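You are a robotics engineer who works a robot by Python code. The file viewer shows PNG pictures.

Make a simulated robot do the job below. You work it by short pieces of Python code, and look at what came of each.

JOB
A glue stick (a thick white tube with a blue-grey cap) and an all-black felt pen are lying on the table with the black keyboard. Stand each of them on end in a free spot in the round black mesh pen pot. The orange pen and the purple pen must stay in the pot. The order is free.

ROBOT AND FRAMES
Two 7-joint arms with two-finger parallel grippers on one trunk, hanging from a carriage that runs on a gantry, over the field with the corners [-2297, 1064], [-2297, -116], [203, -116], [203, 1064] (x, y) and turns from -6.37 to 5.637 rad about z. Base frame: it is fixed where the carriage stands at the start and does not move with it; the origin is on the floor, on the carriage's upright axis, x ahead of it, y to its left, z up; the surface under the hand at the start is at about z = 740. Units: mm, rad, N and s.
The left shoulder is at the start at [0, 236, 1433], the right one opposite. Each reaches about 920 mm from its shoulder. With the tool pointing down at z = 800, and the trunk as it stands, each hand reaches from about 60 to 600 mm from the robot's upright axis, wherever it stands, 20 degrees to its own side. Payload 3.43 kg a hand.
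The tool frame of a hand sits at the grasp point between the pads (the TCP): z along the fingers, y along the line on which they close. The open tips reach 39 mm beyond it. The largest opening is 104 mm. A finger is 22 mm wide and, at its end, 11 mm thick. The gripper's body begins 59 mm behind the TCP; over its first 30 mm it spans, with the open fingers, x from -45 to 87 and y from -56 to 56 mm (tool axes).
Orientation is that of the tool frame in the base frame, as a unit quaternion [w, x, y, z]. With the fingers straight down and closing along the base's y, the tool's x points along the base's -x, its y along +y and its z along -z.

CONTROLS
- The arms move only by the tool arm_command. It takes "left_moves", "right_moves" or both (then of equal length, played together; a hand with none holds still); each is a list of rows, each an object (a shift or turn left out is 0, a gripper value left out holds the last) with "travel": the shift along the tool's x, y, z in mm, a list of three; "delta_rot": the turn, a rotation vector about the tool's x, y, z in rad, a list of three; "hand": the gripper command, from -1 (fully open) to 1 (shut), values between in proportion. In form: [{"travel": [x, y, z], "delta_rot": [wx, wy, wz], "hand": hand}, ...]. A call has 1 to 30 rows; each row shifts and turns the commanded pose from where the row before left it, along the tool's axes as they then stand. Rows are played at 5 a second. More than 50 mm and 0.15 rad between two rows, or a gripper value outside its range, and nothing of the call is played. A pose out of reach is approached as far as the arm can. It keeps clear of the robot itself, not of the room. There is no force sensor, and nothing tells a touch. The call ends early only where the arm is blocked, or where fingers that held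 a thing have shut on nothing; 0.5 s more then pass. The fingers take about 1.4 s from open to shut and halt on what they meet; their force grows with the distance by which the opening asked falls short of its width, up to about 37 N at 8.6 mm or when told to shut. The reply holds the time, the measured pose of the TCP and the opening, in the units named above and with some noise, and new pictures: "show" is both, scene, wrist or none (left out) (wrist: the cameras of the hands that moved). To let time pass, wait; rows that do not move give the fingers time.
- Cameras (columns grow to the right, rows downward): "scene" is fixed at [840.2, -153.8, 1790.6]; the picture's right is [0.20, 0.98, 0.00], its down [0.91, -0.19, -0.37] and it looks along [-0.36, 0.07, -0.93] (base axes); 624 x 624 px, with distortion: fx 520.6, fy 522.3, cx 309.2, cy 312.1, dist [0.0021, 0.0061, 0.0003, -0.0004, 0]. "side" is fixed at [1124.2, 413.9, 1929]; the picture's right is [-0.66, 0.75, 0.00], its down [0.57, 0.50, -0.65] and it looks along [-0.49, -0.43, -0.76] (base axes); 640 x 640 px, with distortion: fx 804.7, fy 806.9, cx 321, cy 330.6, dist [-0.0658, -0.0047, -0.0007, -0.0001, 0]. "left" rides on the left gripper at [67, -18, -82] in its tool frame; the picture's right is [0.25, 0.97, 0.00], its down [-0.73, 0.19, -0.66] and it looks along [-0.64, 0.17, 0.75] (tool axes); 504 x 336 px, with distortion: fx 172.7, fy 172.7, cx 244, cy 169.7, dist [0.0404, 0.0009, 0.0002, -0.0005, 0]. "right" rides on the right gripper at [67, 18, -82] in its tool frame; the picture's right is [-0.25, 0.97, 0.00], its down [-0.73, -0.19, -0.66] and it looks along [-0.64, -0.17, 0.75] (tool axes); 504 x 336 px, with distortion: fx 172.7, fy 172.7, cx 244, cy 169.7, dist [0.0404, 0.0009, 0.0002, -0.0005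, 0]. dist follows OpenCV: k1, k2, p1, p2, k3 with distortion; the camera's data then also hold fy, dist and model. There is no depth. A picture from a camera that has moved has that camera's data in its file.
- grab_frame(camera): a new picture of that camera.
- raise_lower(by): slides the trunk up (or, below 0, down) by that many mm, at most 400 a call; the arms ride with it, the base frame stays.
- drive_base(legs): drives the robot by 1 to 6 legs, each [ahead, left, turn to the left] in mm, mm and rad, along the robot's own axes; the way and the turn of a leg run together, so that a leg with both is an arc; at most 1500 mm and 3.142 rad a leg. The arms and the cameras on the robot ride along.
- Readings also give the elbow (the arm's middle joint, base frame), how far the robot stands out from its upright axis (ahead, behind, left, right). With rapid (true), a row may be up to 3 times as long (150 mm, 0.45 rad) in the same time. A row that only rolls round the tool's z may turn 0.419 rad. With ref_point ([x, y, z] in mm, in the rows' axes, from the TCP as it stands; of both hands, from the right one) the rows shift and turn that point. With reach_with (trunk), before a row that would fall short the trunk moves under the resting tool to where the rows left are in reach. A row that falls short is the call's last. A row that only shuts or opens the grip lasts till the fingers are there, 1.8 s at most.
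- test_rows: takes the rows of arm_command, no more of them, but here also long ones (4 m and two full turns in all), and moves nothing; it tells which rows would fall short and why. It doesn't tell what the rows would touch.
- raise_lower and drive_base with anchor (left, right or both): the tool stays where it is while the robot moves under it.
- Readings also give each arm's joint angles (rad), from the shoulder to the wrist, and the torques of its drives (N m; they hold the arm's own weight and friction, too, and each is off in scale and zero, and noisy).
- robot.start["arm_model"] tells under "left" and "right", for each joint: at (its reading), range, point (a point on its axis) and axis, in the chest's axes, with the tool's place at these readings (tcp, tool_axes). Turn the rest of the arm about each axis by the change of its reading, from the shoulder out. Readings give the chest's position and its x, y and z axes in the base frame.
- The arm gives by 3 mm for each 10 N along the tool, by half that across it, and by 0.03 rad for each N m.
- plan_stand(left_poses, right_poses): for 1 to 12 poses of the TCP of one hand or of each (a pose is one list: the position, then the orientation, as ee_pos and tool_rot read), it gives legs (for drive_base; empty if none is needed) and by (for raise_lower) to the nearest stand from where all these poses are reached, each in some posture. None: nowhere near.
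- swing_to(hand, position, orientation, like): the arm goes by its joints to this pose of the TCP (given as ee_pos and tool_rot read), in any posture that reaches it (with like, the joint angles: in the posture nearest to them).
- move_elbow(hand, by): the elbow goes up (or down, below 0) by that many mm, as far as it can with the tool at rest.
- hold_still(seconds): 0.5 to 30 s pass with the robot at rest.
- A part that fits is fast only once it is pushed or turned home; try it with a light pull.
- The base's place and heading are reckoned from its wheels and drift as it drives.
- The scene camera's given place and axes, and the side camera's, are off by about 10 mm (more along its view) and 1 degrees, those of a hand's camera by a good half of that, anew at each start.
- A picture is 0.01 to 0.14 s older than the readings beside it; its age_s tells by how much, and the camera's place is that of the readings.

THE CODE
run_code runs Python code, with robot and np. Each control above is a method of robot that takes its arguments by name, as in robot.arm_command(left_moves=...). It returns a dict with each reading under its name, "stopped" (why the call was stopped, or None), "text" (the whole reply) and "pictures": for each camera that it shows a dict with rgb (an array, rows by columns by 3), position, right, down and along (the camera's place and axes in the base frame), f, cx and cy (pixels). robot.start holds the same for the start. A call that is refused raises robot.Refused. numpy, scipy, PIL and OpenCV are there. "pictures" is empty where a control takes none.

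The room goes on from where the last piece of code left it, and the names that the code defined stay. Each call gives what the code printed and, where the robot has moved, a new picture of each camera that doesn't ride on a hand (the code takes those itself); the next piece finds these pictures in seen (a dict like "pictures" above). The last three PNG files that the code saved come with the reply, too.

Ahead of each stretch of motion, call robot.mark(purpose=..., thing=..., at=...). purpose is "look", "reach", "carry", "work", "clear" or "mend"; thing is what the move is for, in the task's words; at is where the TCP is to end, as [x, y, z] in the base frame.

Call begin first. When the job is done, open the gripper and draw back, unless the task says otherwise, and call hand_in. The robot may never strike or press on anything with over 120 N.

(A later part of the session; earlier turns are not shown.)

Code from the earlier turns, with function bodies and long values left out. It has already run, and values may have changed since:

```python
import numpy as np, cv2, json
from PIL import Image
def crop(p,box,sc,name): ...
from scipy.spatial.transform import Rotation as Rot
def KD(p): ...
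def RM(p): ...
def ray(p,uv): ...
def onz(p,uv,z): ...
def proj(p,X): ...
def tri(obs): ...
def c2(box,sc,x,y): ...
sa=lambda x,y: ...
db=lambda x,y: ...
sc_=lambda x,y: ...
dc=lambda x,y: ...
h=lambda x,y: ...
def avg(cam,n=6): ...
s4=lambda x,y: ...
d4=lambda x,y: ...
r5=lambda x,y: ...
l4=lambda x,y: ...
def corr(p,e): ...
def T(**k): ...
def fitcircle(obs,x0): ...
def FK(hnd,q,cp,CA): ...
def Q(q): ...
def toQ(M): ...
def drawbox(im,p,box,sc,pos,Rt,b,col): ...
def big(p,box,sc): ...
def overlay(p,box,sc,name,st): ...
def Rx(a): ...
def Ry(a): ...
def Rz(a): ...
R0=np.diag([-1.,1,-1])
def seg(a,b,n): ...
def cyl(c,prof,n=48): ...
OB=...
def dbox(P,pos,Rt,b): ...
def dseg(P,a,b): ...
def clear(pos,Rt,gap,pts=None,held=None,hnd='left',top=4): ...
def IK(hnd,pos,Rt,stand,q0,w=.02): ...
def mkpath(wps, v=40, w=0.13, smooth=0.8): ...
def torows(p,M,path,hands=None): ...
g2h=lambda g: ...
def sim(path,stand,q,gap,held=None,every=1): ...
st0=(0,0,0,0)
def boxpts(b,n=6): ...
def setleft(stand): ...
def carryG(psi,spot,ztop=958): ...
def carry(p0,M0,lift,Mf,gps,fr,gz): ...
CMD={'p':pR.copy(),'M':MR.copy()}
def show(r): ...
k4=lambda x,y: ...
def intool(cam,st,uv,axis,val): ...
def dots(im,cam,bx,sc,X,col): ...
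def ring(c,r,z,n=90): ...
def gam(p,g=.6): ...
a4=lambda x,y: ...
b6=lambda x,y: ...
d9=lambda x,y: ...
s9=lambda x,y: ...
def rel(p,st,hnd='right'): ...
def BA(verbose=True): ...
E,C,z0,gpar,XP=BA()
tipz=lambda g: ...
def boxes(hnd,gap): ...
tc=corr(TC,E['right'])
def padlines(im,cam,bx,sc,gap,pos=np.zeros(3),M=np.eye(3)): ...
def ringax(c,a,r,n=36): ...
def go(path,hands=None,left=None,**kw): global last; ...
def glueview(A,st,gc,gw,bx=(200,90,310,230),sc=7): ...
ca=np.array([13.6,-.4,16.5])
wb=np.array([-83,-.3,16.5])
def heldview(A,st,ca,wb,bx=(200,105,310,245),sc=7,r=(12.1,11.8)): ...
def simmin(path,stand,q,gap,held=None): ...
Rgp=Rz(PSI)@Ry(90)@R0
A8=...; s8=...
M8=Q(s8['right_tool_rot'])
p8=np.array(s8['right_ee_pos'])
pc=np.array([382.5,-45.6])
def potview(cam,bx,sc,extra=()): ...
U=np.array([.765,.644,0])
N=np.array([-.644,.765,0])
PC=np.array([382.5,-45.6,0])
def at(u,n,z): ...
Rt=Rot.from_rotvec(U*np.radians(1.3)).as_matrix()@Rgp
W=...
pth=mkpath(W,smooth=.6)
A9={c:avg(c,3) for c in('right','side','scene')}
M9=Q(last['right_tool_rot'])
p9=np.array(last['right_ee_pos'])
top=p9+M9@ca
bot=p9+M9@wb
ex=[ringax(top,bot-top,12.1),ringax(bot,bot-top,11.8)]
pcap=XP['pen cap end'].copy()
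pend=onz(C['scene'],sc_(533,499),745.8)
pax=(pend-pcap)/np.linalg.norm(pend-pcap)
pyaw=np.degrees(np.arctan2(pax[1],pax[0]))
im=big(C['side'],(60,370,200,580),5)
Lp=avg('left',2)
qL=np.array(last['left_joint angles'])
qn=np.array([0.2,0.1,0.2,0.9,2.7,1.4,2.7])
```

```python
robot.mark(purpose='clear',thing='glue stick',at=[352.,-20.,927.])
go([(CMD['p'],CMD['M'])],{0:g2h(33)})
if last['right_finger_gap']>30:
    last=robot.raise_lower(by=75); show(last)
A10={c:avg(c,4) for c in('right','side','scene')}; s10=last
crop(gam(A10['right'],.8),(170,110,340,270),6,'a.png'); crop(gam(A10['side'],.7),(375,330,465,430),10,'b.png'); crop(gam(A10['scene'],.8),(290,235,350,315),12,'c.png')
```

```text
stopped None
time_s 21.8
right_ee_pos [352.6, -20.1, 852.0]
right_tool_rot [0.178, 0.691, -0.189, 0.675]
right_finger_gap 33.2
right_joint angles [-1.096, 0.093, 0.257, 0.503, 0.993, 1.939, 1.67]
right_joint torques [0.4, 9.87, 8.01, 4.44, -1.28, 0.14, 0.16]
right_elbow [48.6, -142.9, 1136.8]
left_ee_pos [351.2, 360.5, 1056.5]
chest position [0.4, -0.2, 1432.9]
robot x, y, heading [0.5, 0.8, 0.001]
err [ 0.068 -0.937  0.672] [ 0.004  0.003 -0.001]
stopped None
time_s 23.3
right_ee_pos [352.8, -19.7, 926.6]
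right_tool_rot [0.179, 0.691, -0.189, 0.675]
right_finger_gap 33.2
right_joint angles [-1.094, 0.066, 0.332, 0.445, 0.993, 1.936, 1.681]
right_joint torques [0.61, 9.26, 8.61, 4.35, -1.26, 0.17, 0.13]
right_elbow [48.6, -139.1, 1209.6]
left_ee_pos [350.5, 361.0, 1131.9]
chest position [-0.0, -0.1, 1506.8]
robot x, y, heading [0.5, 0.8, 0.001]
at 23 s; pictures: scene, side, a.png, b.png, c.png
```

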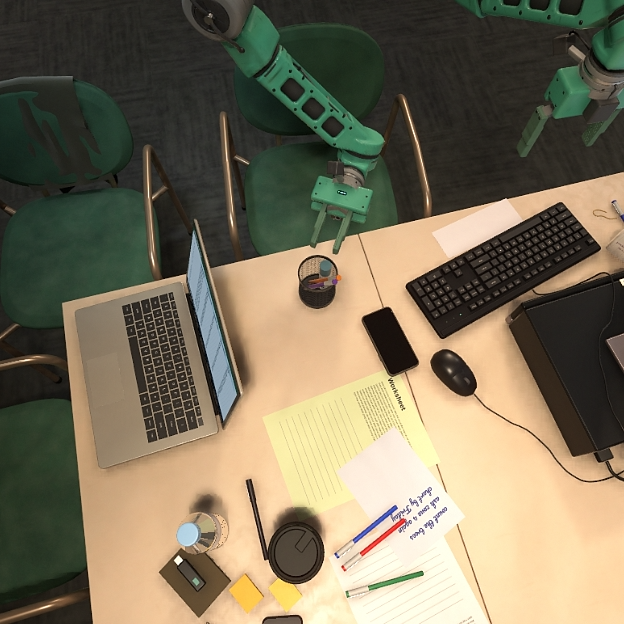

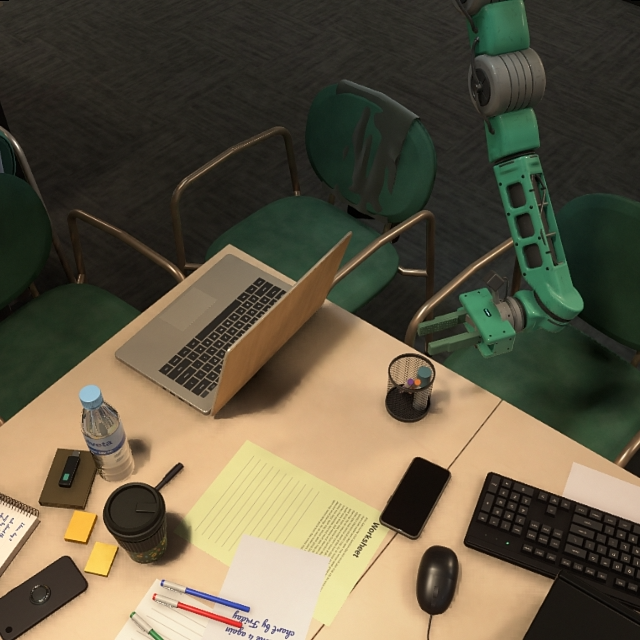

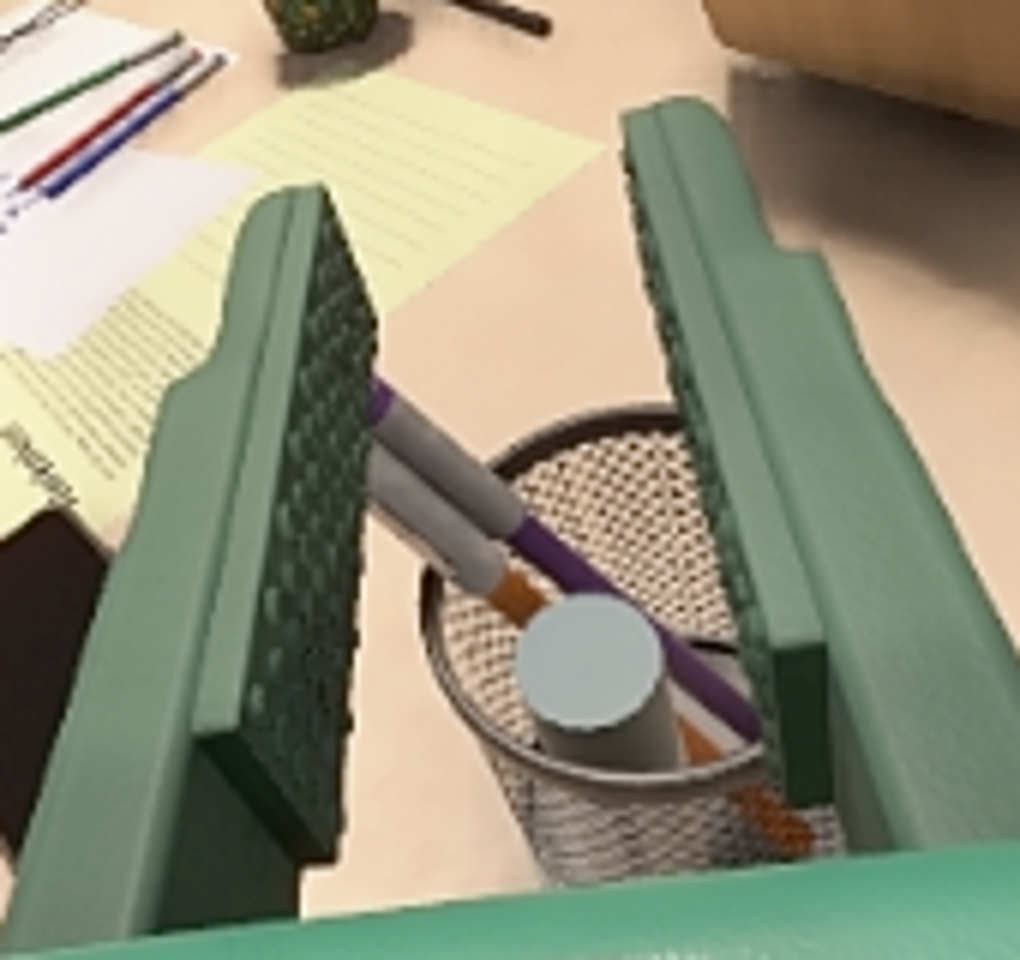

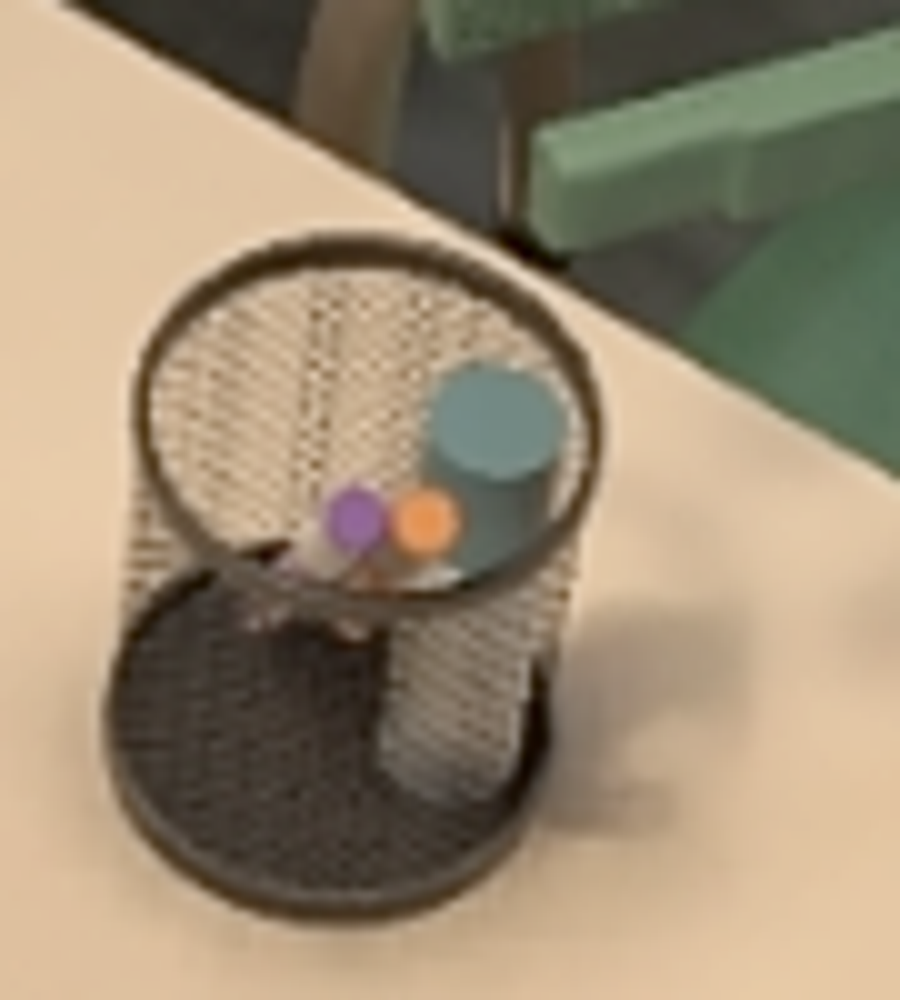

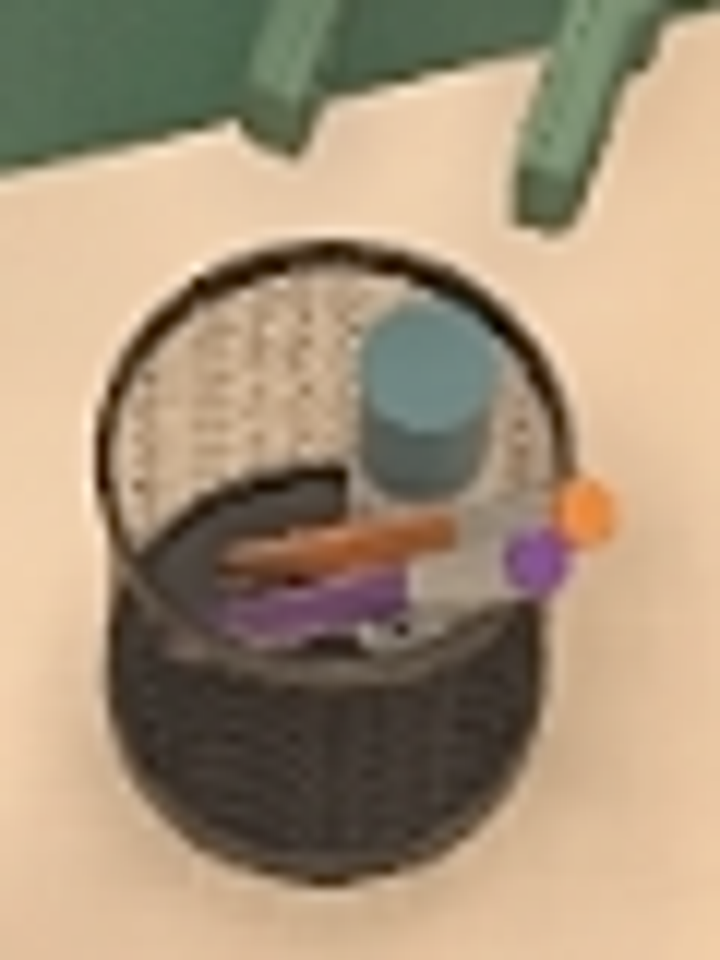

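```python
e12=lambda x,y:c2((290,235),12,x,y); e10=lambda x,y:c2((375,330),10,x,y); r10=corr(A10['right'],E['right'])
gt=tri([(C['scene'],e12(428,364)),(C['side'],e10(497,421)),(r10,b6(589,660))]); print('glue top',gt)
ot=tri([(C['scene'],e12(587,513)),(C['side'],e10(425,522))]); pt=tri([(C['scene'],e12(538,564)),(C['side'],e10(356,518))]); print(ot,pt)
ob=onz(C['scene'],e12(222,568),747.5); pb=onz(C['scene'],e12(168,642),747.5); print(ob,pb)
rim=fitcircle([(C['scene'],e12(*u)) for u in[(103,460),(335,252),(568,450),(340,675)]]+[(C['side'],e10(*u)) for u in[(141,400),(350,247),(597,425),(390,603)]],[382,-46,835,38]); print(rim)
pc=rim[0][:2]; PC=np.r_[pc,0]
XP['orange top'],XP['purple top'],XP['orange bottom'],XP['purple bottom']=ot[0],pt[0],ob,pb
OB['pot']=(cyl(pc,[(742,38.3),(834.5,38.3)],120),2.7); OB['orange']=(seg(ob,ot[0],50),5.); OB['purple']=(seg(pb,pt[0],50),5.); OB['glue']=(cyl(gt[0][:2],[(745,12.2),(gt[0][2],12.2)]),0)
qr=np.array(last['right_joint angles']); th=.6; a,b=164.,-147.
for f in np.linspace(.001,1,7):
    t=th*f; x=(np.sin(t)*a-(1-np.cos(t))*b)/th; y=((1-np.cos(t))*a+np.sin(t)*b)/th
    p_,M,pts,_=FK('right',qr,np.array([x,y,1507]),Rz(np.degrees(t))); pl=FK('left',qL,np.array([x,y,1507]),Rz(np.degrees(t)))[0]
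    print(round(x),round(y),pl.round(),[c for c in clear(p_,M,33,pts,None,'right',5) if c[1][0]!='L'][:2])
robot.mark(purpose='reach',thing='all-black felt pen',at=[758.,-252.,763.])
last=robot.drive_base(legs=[[a,b,th]]); show(last); s11=last
A11={c:avg(c,4) for c in('right','side','scene')}
overlay(corr(A11['scene'],E['scene']),(320,190,450,330),7,'a.png',s11); overlay(corr(A11['side'],E['side']),(380,320,530,470),6,'b.png',s11)
```

```text
glue top (array([369.623, -23.687, 841.791]), [1.0, 0.5, 1.2])
(array([414.829,  -8.655, 870.28 ]), [0.2, 0.2]) (array([421.441, -18.255, 869.249]), [0.1, 0.1])
[356.562 -57.559 747.5  ] [369.275 -70.283 747.5  ]
(array([380.964, -42.932, 836.098,  39.639]), array([ 0.1,  0.2,  0.1,  0.4, -0.1, -0.3,  0.1, -0.4]))
0 0 [ 351.  360. 1131.] [(47.1, 'orange', 'f-'), (52.5, 'purple', 'f-')]
29 -23 [ 342.  370. 1131.] [(40.8, 'orange', 'f-'), (44.8, 'purple', 'f-')]
59 -43 [ 332.  379. 1131.] [(38.9, 'orange', 'F+'), (41.1, 'purple', 'f+')]
92 -60 [ 321.  387. 1131.] [(39.1, 'orange', 'F+'), (41.5, 'purple', 'F+')]
126 -74 [ 309.  394. 1131.] [(36.9, 'orange', 'body'), (43.8, 'purple', 'body')]
161 -84 [ 296.  400. 1131.] [(36.5, 'orange', 'body'), (43.1, 'purple', 'body')]
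197 -91 [ 284.  405. 1131.] [(47.6, 'orange', 'body'), (55.9, 'purple', 'body')]
stopped None
time_s 25.6
right_ee_pos [497.0, 94.0, 927.4]
right_tool_rot [-0.03, 0.716, 0.025, 0.697]
right_finger_gap 33.2
right_joint angles [-1.094, 0.066, 0.332, 0.445, 0.993, 1.937, 1.679]
right_joint torques [0.21, 9.41, 8.49, 4.75, -1.3, 0.02, 0.16]
right_elbow [315.9, -179.5, 1212.0]
left_ee_pos [280.5, 404.5, 1131.6]
chest position [194.8, -90.3, 1506.6]
robot x, y, heading [197.9, -92.9, 0.601]
at 26 s; pictures: scene, side, a.png, b.png
```

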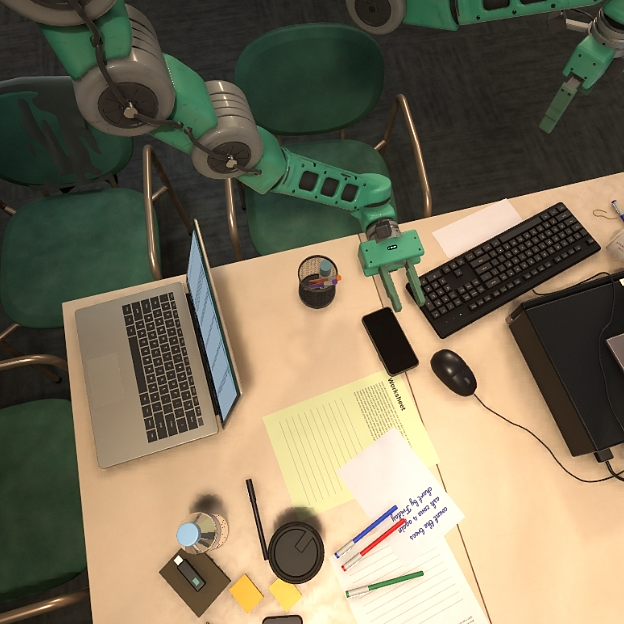

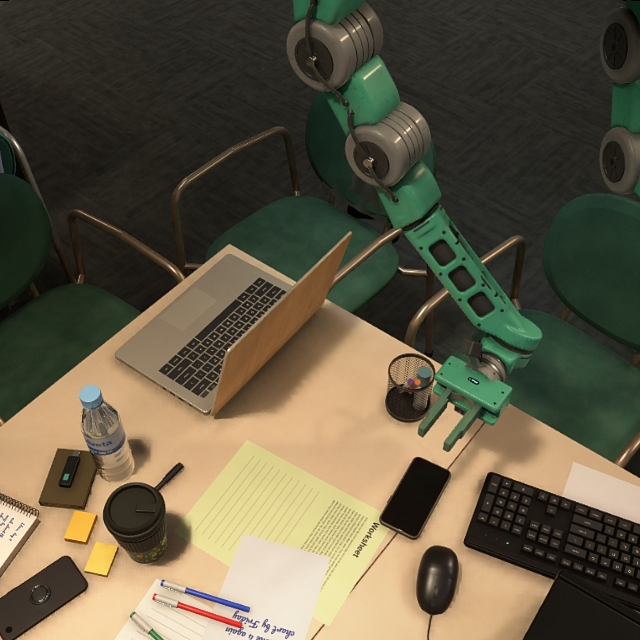

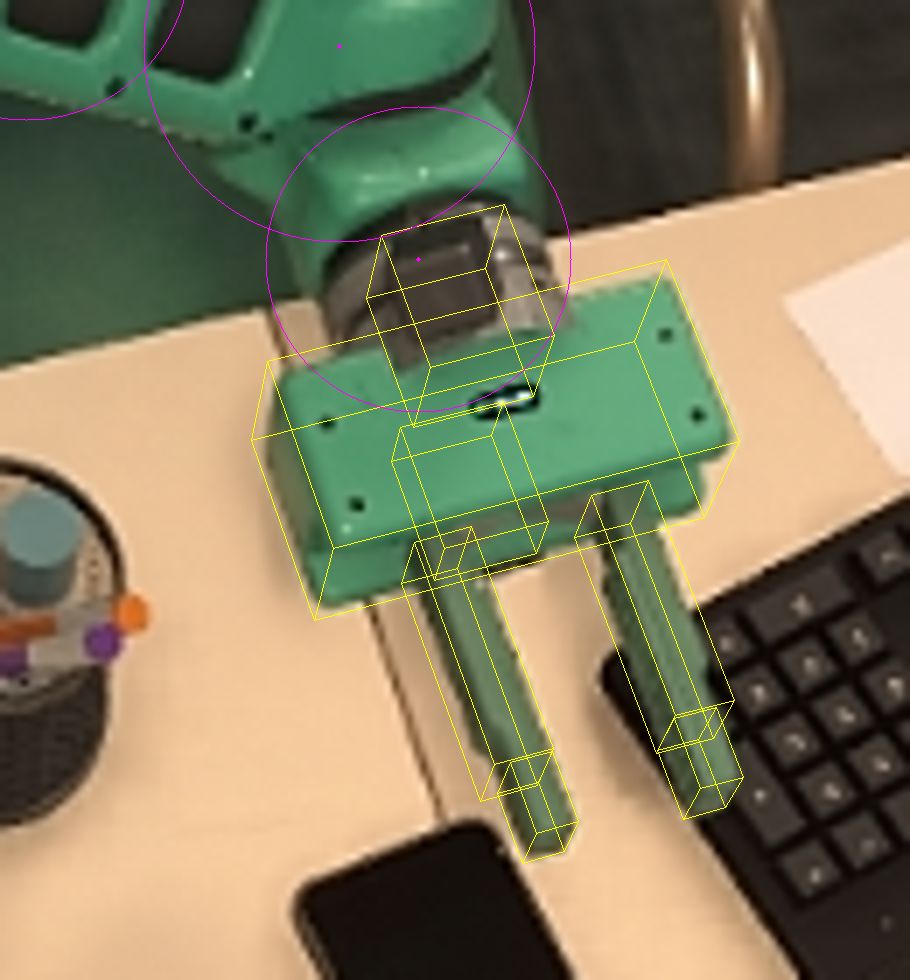

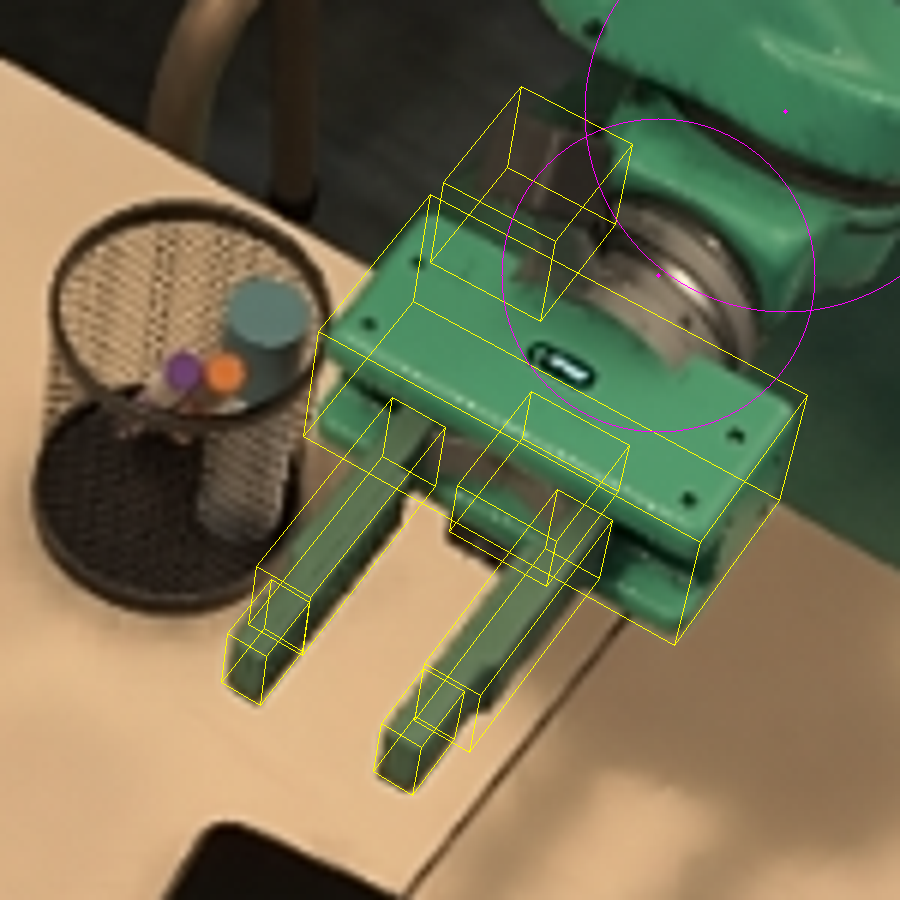

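```python
CMD['p']=np.array(last['right_ee_pos']); CMD['M']=Q(last['right_tool_rot'])
st2=(194.8,-90.3,np.arctan2(last['chest axes'][0][1],last['chest axes'][0][0]),74.2); print(st2,last['chest axes']); setleft(st2)
PZ=16.7; Rp=Rz(pyaw-1.5)@Rx(-1.5)@Ry(-1)@R0; pp=pcap+pax*17-Rp[:,2]*PZ
def rotpath(M0,M1,sign):
    rv=Rot.from_matrix(M1@M0.T).as_rotvec(); a=np.linalg.norm(rv)
    if rv[2]*sign<0: rv=rv/a*(a-2*np.pi)
    return lambda f:Rot.from_rotvec(rv*f).as_matrix()@M0
rp=rotpath(CMD['M'],Rp,-1)
W=[(CMD['p'],CMD['M']),(np.array([575,-5,945.]),rp(.3)),(np.array([665,-105,950.]),rp(.62)),(np.array([738,-205,940.]),rp(.9)),(pp+[-3,8,150],Rp),(pp+[-1,2,85],Rp,28)]
pth=mkpath(W,w=.147,smooth=.9); print(len(pth)); qq=sim(pth,st2,np.array(last['right_joint angles']),24,None,2)
print(robot.test_rows(right_moves=torows(CMD['p'],CMD['M'],[w[:2] for w in W[1:]]+[(pp-[0,0,2],Rp)]))['text'])
print(sim([(pp+[0,0,40],Rp),(pp,Rp)],st2,qq,20))
```

```text
(194.8, -90.3, np.float64(0.6027302638005627), 74.2) [[0.8238, 0.5669, 0.0001], [-0.5669, 0.8238, -0.0001], [-0.0001, 0.0, 1.0]]
26
0 [500.  90. 928.] [-1.08  0.07  0.33  0.45  1.    1.96  1.69] 0.0 [(47.4, 'orange', 'body'), (55.7, 'purple', 'body'), (76.5, 'pot', 'body')]
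2 [520.  65. 933.] [-1.03  0.07  0.33  0.47  1.02  2.06  1.78] 0.0 [(42.4, 'orange', 'body'), (49.6, 'purple', 'body'), (74.6, 'pot', 'body')]
4 [544.  34. 938.] [-0.94  0.03  0.37  0.54  1.06  2.16  1.89] 0.0 [(46.2, 'orange', 'body'), (51.7, 'purple', 'body'), (81.0, 'pot', 'body')]
6 [569.   3. 943.] [-0.83 -0.04  0.42  0.65  1.14  2.21  1.99] 0.0 [(62.4, 'orange', 'body'), (65.8, 'purple', 'body'), (97.8, 'pot', 'body')]
8 [594. -26. 946.] [-0.7  -0.11  0.46  0.77  1.24  2.21  2.1 ] 0.0 [(89.9, 'orange', 'body'), (90.6, 'purple', 'body'), (121.6, 'lid', 'elb')]
10 [620. -55. 948.] [-0.56 -0.16  0.49  0.89  1.37  2.18  2.22] 0.0 [(118.8, 'lid', 'elb'), (123.7, 'purple', 'body'), (126.1, 'orange', 'body')]
12 [647. -85. 949.] [-0.41 -0.21  0.51  1.01  1.54  2.13  2.33] 0.0 [(115.2, 'lid', 'f-'), (160.7, 'purple', 'body'), (165.4, 'orange', 'body')]
14 [ 672. -115.  949.] [-0.23 -0.25  0.52  1.12  1.72  2.06  2.43] 0.0 [(93.7, 'lid', 'f-'), (157.4, 'cup', 'f-'), (201.3, 'purple', 'body')]
16 [ 696. -148.  946.] [-0.05 -0.26  0.52  1.2   1.92  1.98  2.51] 0.0 [(73.7, 'lid', 'cam'), (130.9, 'cup', 'f-'), (166.8, 'bottle', 'f-')]
18 [ 721. -181.  942.] [ 0.15 -0.25  0.51  1.25  2.14  1.91  2.57] 0.0 [(45.7, 'lid', 'cam'), (110.8, 'cup', 'f-'), (125.2, 'bottle', 'f-')]
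20 [ 742. -216.  931.] [ 0.34 -0.21  0.47  1.25  2.38  1.83  2.62] 0.0 [(27.8, 'lid', 'cam'), (83.9, 'bottle', 'f-'), (91.7, 'cup', 'f+')]
22 [ 755. -242.  899.] [ 0.48 -0.14  0.4   1.17  2.58  1.71  2.68] 0.0 [(28.2, 'lid', 'cam'), (42.1, 'bottle', 'body'), (73.2, 'cup', 'f+')]
24 [ 758. -249.  856.] [ 0.51 -0.05  0.32  1.05  2.66  1.56  2.74] 0.0 [(26.9, 'bottle', 'body'), (30.2, 'lid', 'cam'), (68.8, 'cup', 'F+')]
25 [ 758. -250.  848.] [ 0.51 -0.03  0.3   1.03  2.67  1.53  2.75] 0.0 [(23.2, 'bottle', 'body'), (30.4, 'lid', 'cam'), (68.8, 'cup', 'body')]
every row is in reach
0 [ 759. -252.  803.] [0.51 0.09 0.2  0.87 2.73 1.35 2.81] 0.0 [(15.4, 'bottle', 'body'), (31.2, 'lid', 'cam'), (45.9, 'cup', 'blk')]
1 [ 759. -252.  763.] [0.51 0.26 0.07 0.68 2.79 1.17 2.88] 0.0 [(15.4, 'bottle', 'body'), (22.6, 'lid', 'fore'), (44.5, 'cup', 'blk')]
[0.513 0.256 0.074 0.681 2.79  1.167 2.883]
at 26 s; pictures: scene, side
```

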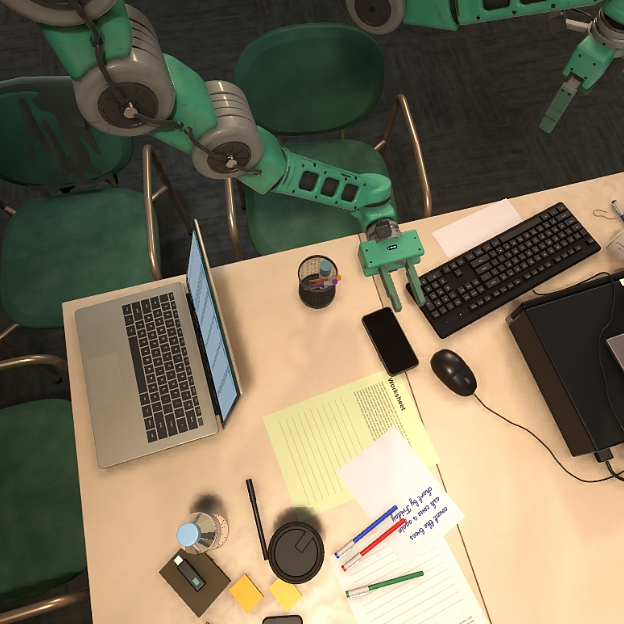

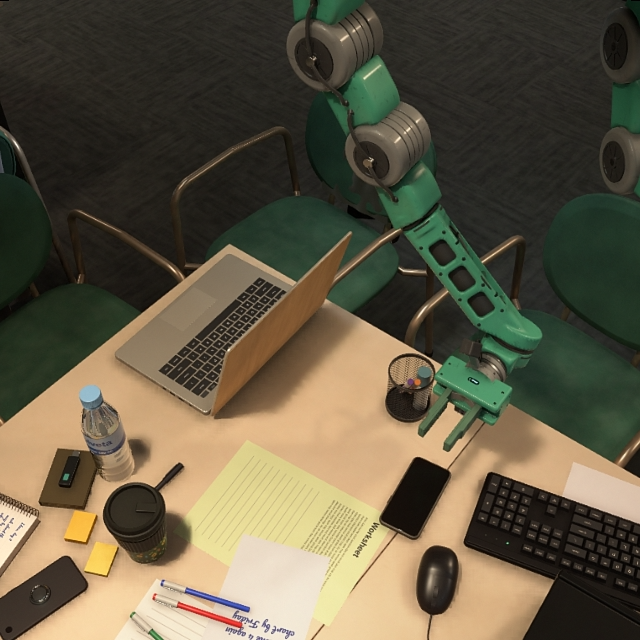

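```python
W[2]=(np.array([672,-102,950.]),rp(.62)); W[3]=(np.array([745,-200,940.]),rp(.9)); W[4]=(pp+[-1,8,150],Rp)
pth=mkpath(W,w=.147,smooth=.9)
robot.mark(purpose='reach',thing='all-black felt pen',at=[float(x) for x in pp])
go(pth,{4:g2h(21)}); s12=last
A12={c:avg(c,4) for c in('right','side','scene')}
def penview(A,st,bx,sc,off=np.zeros(3)):
    M=Q(st['right_tool_rot']); p=np.array(st['right_ee_pos'])+off; a=M.T@(pcap-p); b=M.T@(pend-p); print(a,b)
    im=big(gam(A['right'],.55),bx,sc); padlines(im,tc,bx,sc,st['right_finger_gap']); dots(im,tc,bx,sc,ringax(a,b-a,5.2,16),(255,0,0)); dots(im,tc,bx,sc,ringax(b,b-a,4.2,16),(255,0,0)); return Image.fromarray(im)
penview(A12,s12,(205,70,305,210),8).save('a.png')
overlay(corr(A12['side'],E['side']),(60,290,280,570),4,'b.png',s12); overlay(corr(A12['scene'],E['scene']),(150,350,350,600),4,'c.png',s12)
```

```text
stopped None
time_s 31.2
right_ee_pos [759.7, -248.1, 847.4]
right_tool_rot [0.008, -0.027, 1.0, -0.014]
right_finger_gap 21.1
right_joint angles [0.506, -0.01, 0.262, 1.052, 2.665, 1.532, 2.744]
right_joint torques [0.23, 10.71, 9.13, 6.37, 0.0, -0.06, 0.19]
right_elbow [405.2, -276.4, 1194.6]
left_ee_pos [280.6, 404.5, 1131.7]
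chest position [195.1, -90.3, 1506.6]
robot x, y, heading [198.3, -93.0, 0.603]
err [ 1.908  1.526 -0.81 ] [-0.002  0.002  0.007]
[ 19.339  -1.377 100.583] [-125.309    1.455  103.521]
at 31 s; pictures: scene, side, a.png, b.png, c.png
```

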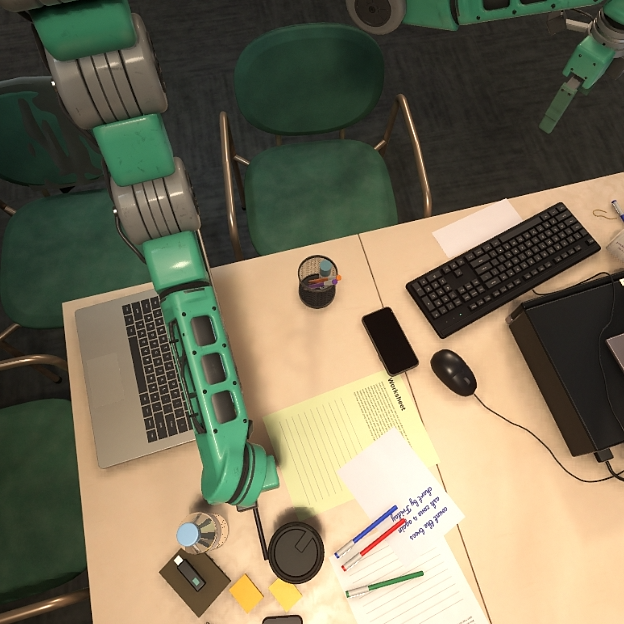

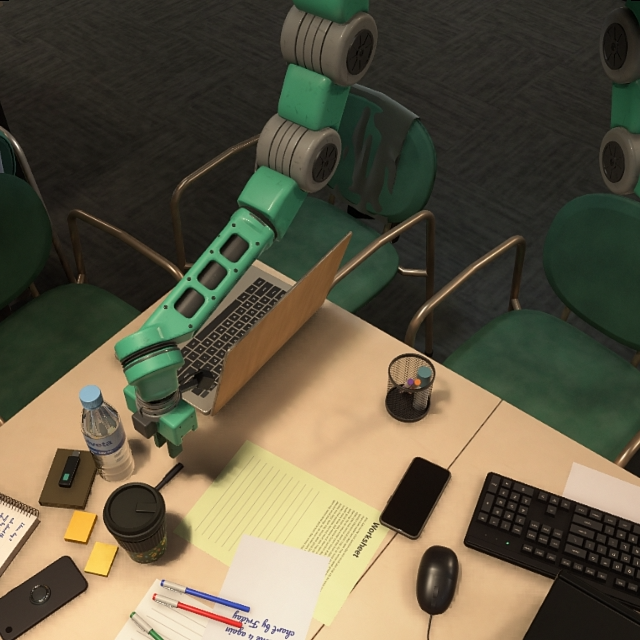

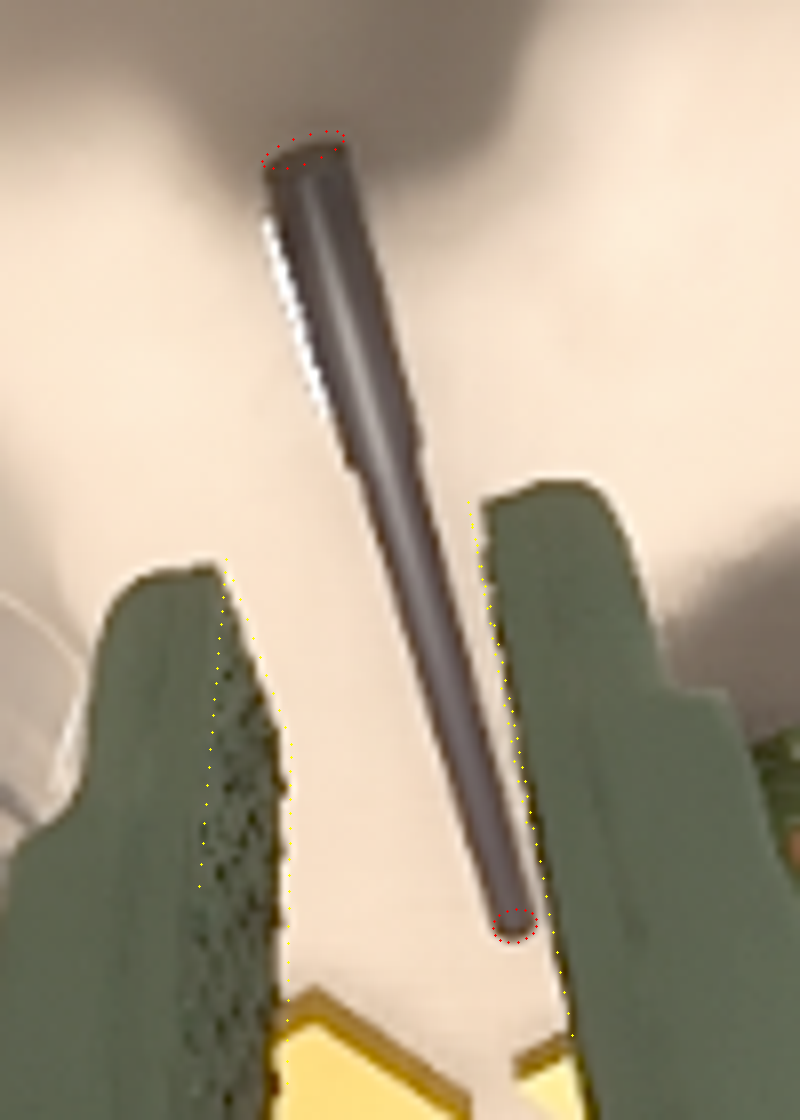

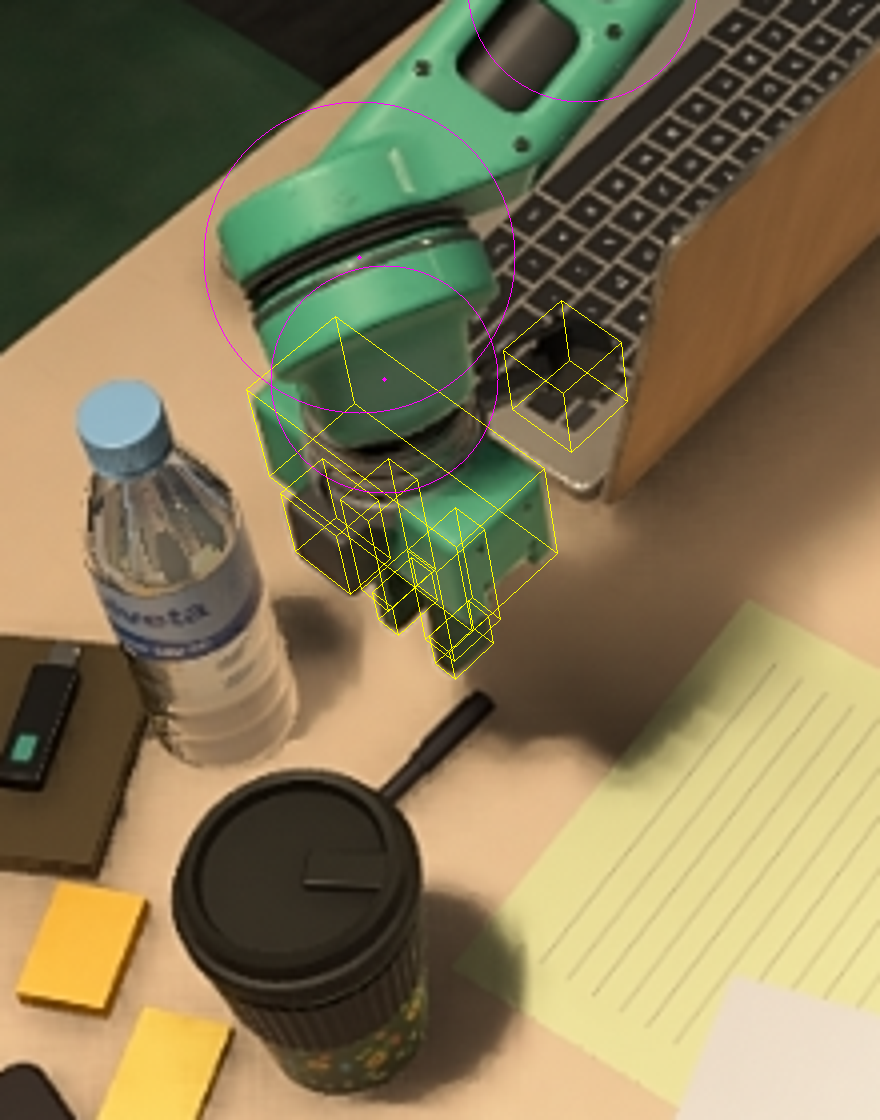

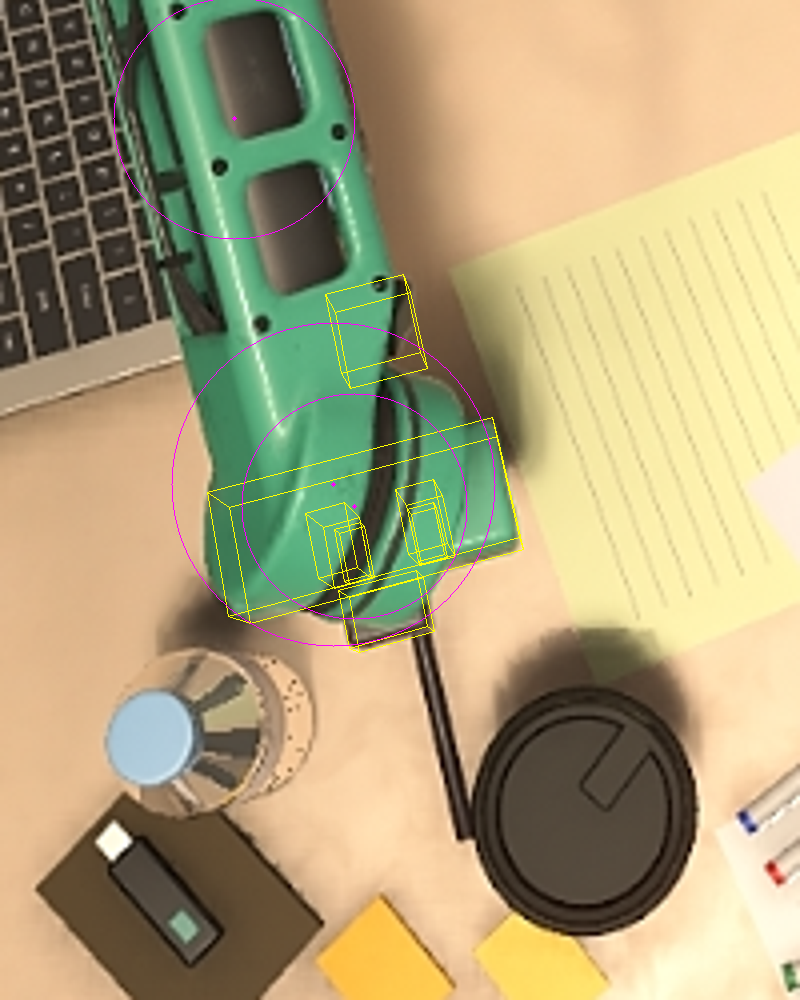

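```python
CMD['p']=CMD['p']+[1.7,1.4,-.6]; CMD['M']=Rot.from_rotvec([-.002,.002,.006]).as_matrix()@CMD['M']
pp=pcap+[1,-.3,0]+pax*17-Rp[:,2]*PZ
p1=pp.copy(); p1[2]=767.
go(mkpath([(CMD['p'],CMD['M']),(p1+[0,0,25],Rp,24),(p1,Rp,11)])); s13=last
A13={c:avg(c,4) for c in('right','side')}
penview(A13,s13,(210,115,310,255),8).save('a.png')
crop(gam(A13['side'],.8),(70,330,260,520),5,'b.png')
```

```text
stopped None
time_s 33.7
right_ee_pos [757.2, -253.4, 765.2]
right_tool_rot [0.007, -0.023, 1.0, -0.013]
right_finger_gap 21.1
right_joint angles [0.517, 0.239, 0.063, 0.73, 2.782, 1.194, 2.871]
right_joint torques [0.16, 12.49, 9.13, 5.37, -0.08, -0.1, 0.13]
right_elbow [450.5, -273.6, 1204.6]
left_ee_pos [280.4, 404.5, 1131.6]
chest position [195.0, -90.3, 1506.6]
robot x, y, heading [198.3, -93.0, 0.603]
err [-2.592 -1.474 -1.8  ] [-0.     0.004 -0.001]
[15.277  1.286 18.356] [-129.35     5.266   21.003]
at 34 s; pictures: scene, side, a.png, b.png
```

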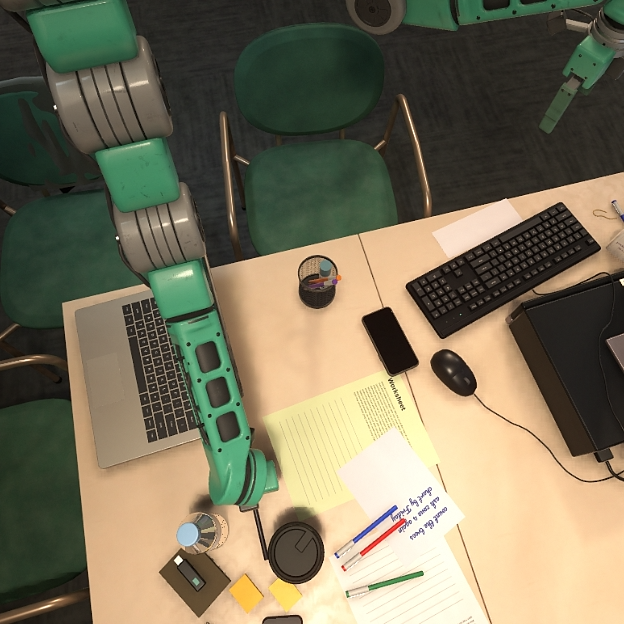

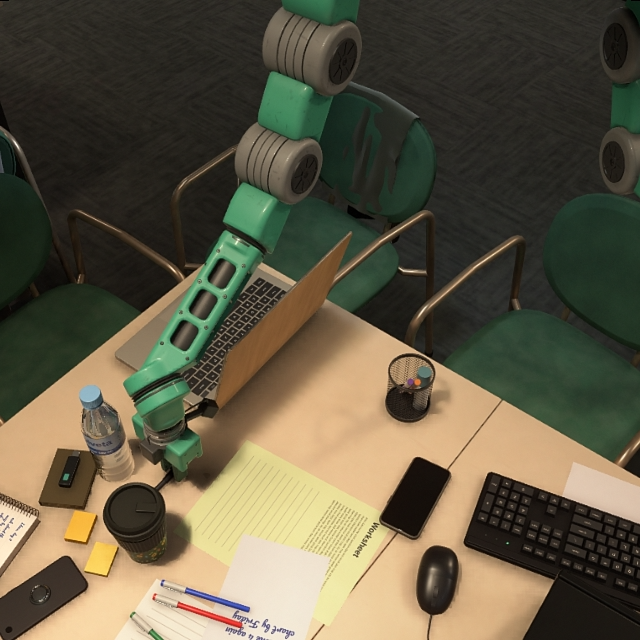

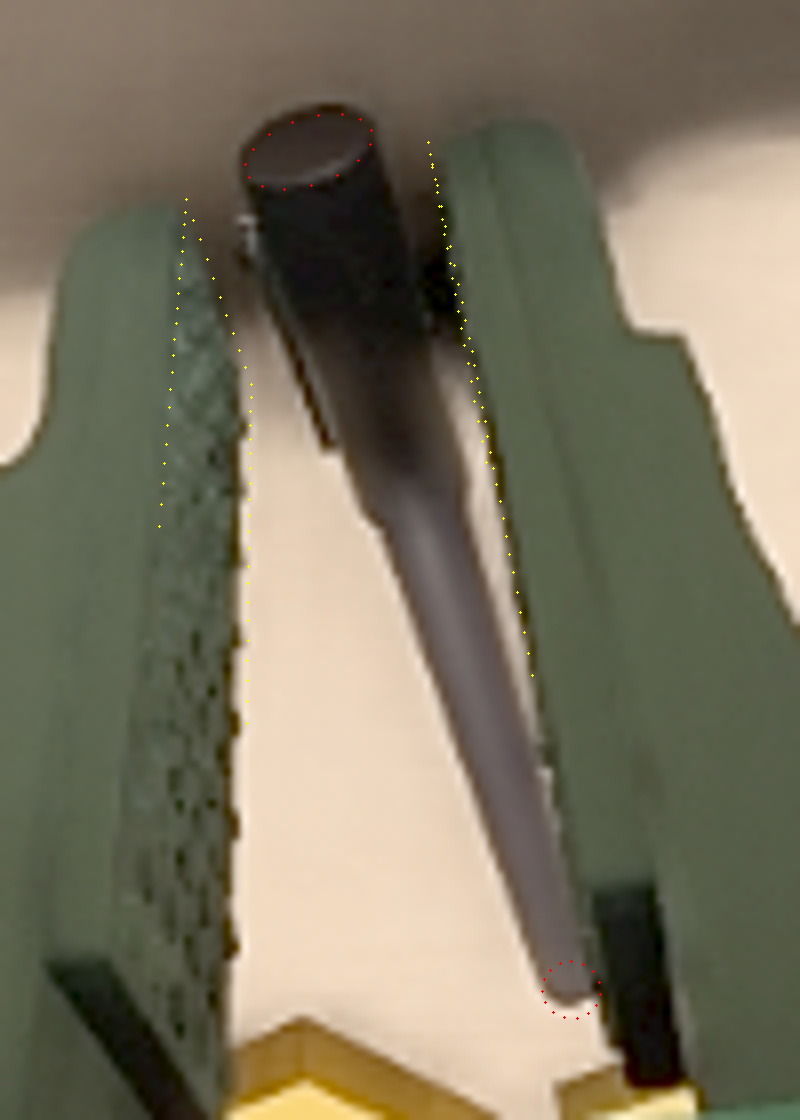

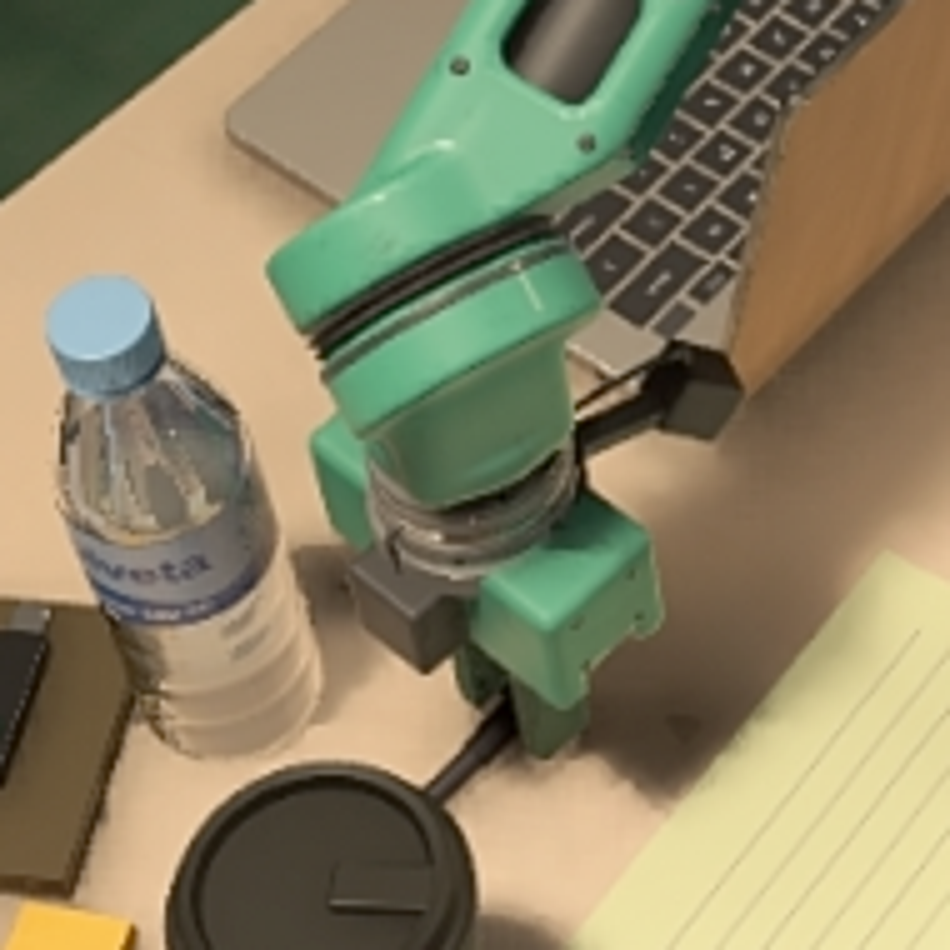

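```python
r12=corr(A12['right'],E['right']); r13=corr(A13['right'],E['right'])
print(tri([(r12,c2((205,70),8,308,160)),(r13,c2((210,115),8,308,146))]),tri([(r12,c2((205,70),8,315,987)),(r13,c2((210,115),8,303,1016))]),tri([(r12,c2((205,70),8,512,938)),(r13,c2((210,115),8,568,1004))]))
CMD['p']=np.array([757.6,-253.2,765.3])
go([(CMD['p']+[1,1.2,-2.8],Rz(.8)@Rp)],{0:g2h(16)}); s14=last
A14={c:avg(c,3) for c in('right',)}
penview(A14,s14,(210,115,310,255),8).save('a.png')
```

```text
(array([ 744.142, -253.533,  743.828]), [0.0, 0.0]) (array([ 906.671, -285.974,  737.95 ]), [0.2, 0.2]) (array([ 886.517, -243.277,  749.096]), [0.1, 0.1])
stopped None
time_s 34.4
right_ee_pos [759.6, -251.2, 764.4]
right_tool_rot [0.008, -0.028, 0.999, -0.013]
right_finger_gap 16.1
right_joint angles [0.513, 0.264, 0.051, 0.703, 2.787, 1.178, 2.871]
right_joint torques [0.13, 11.24, 8.45, 5.15, -0.02, 0.02, 0.19]
right_elbow [457.2, -272.1, 1208.1]
left_ee_pos [280.7, 404.4, 1131.6]
chest position [195.2, -90.4, 1506.6]
robot x, y, heading [198.3, -93.0, 0.603]
err [1.  0.8 1.9] [-0.     0.002 -0.005]
[17.81  -0.644 17.539] [-126.843    1.887   20.497]
at 34 s; pictures: scene, side, a.png
```

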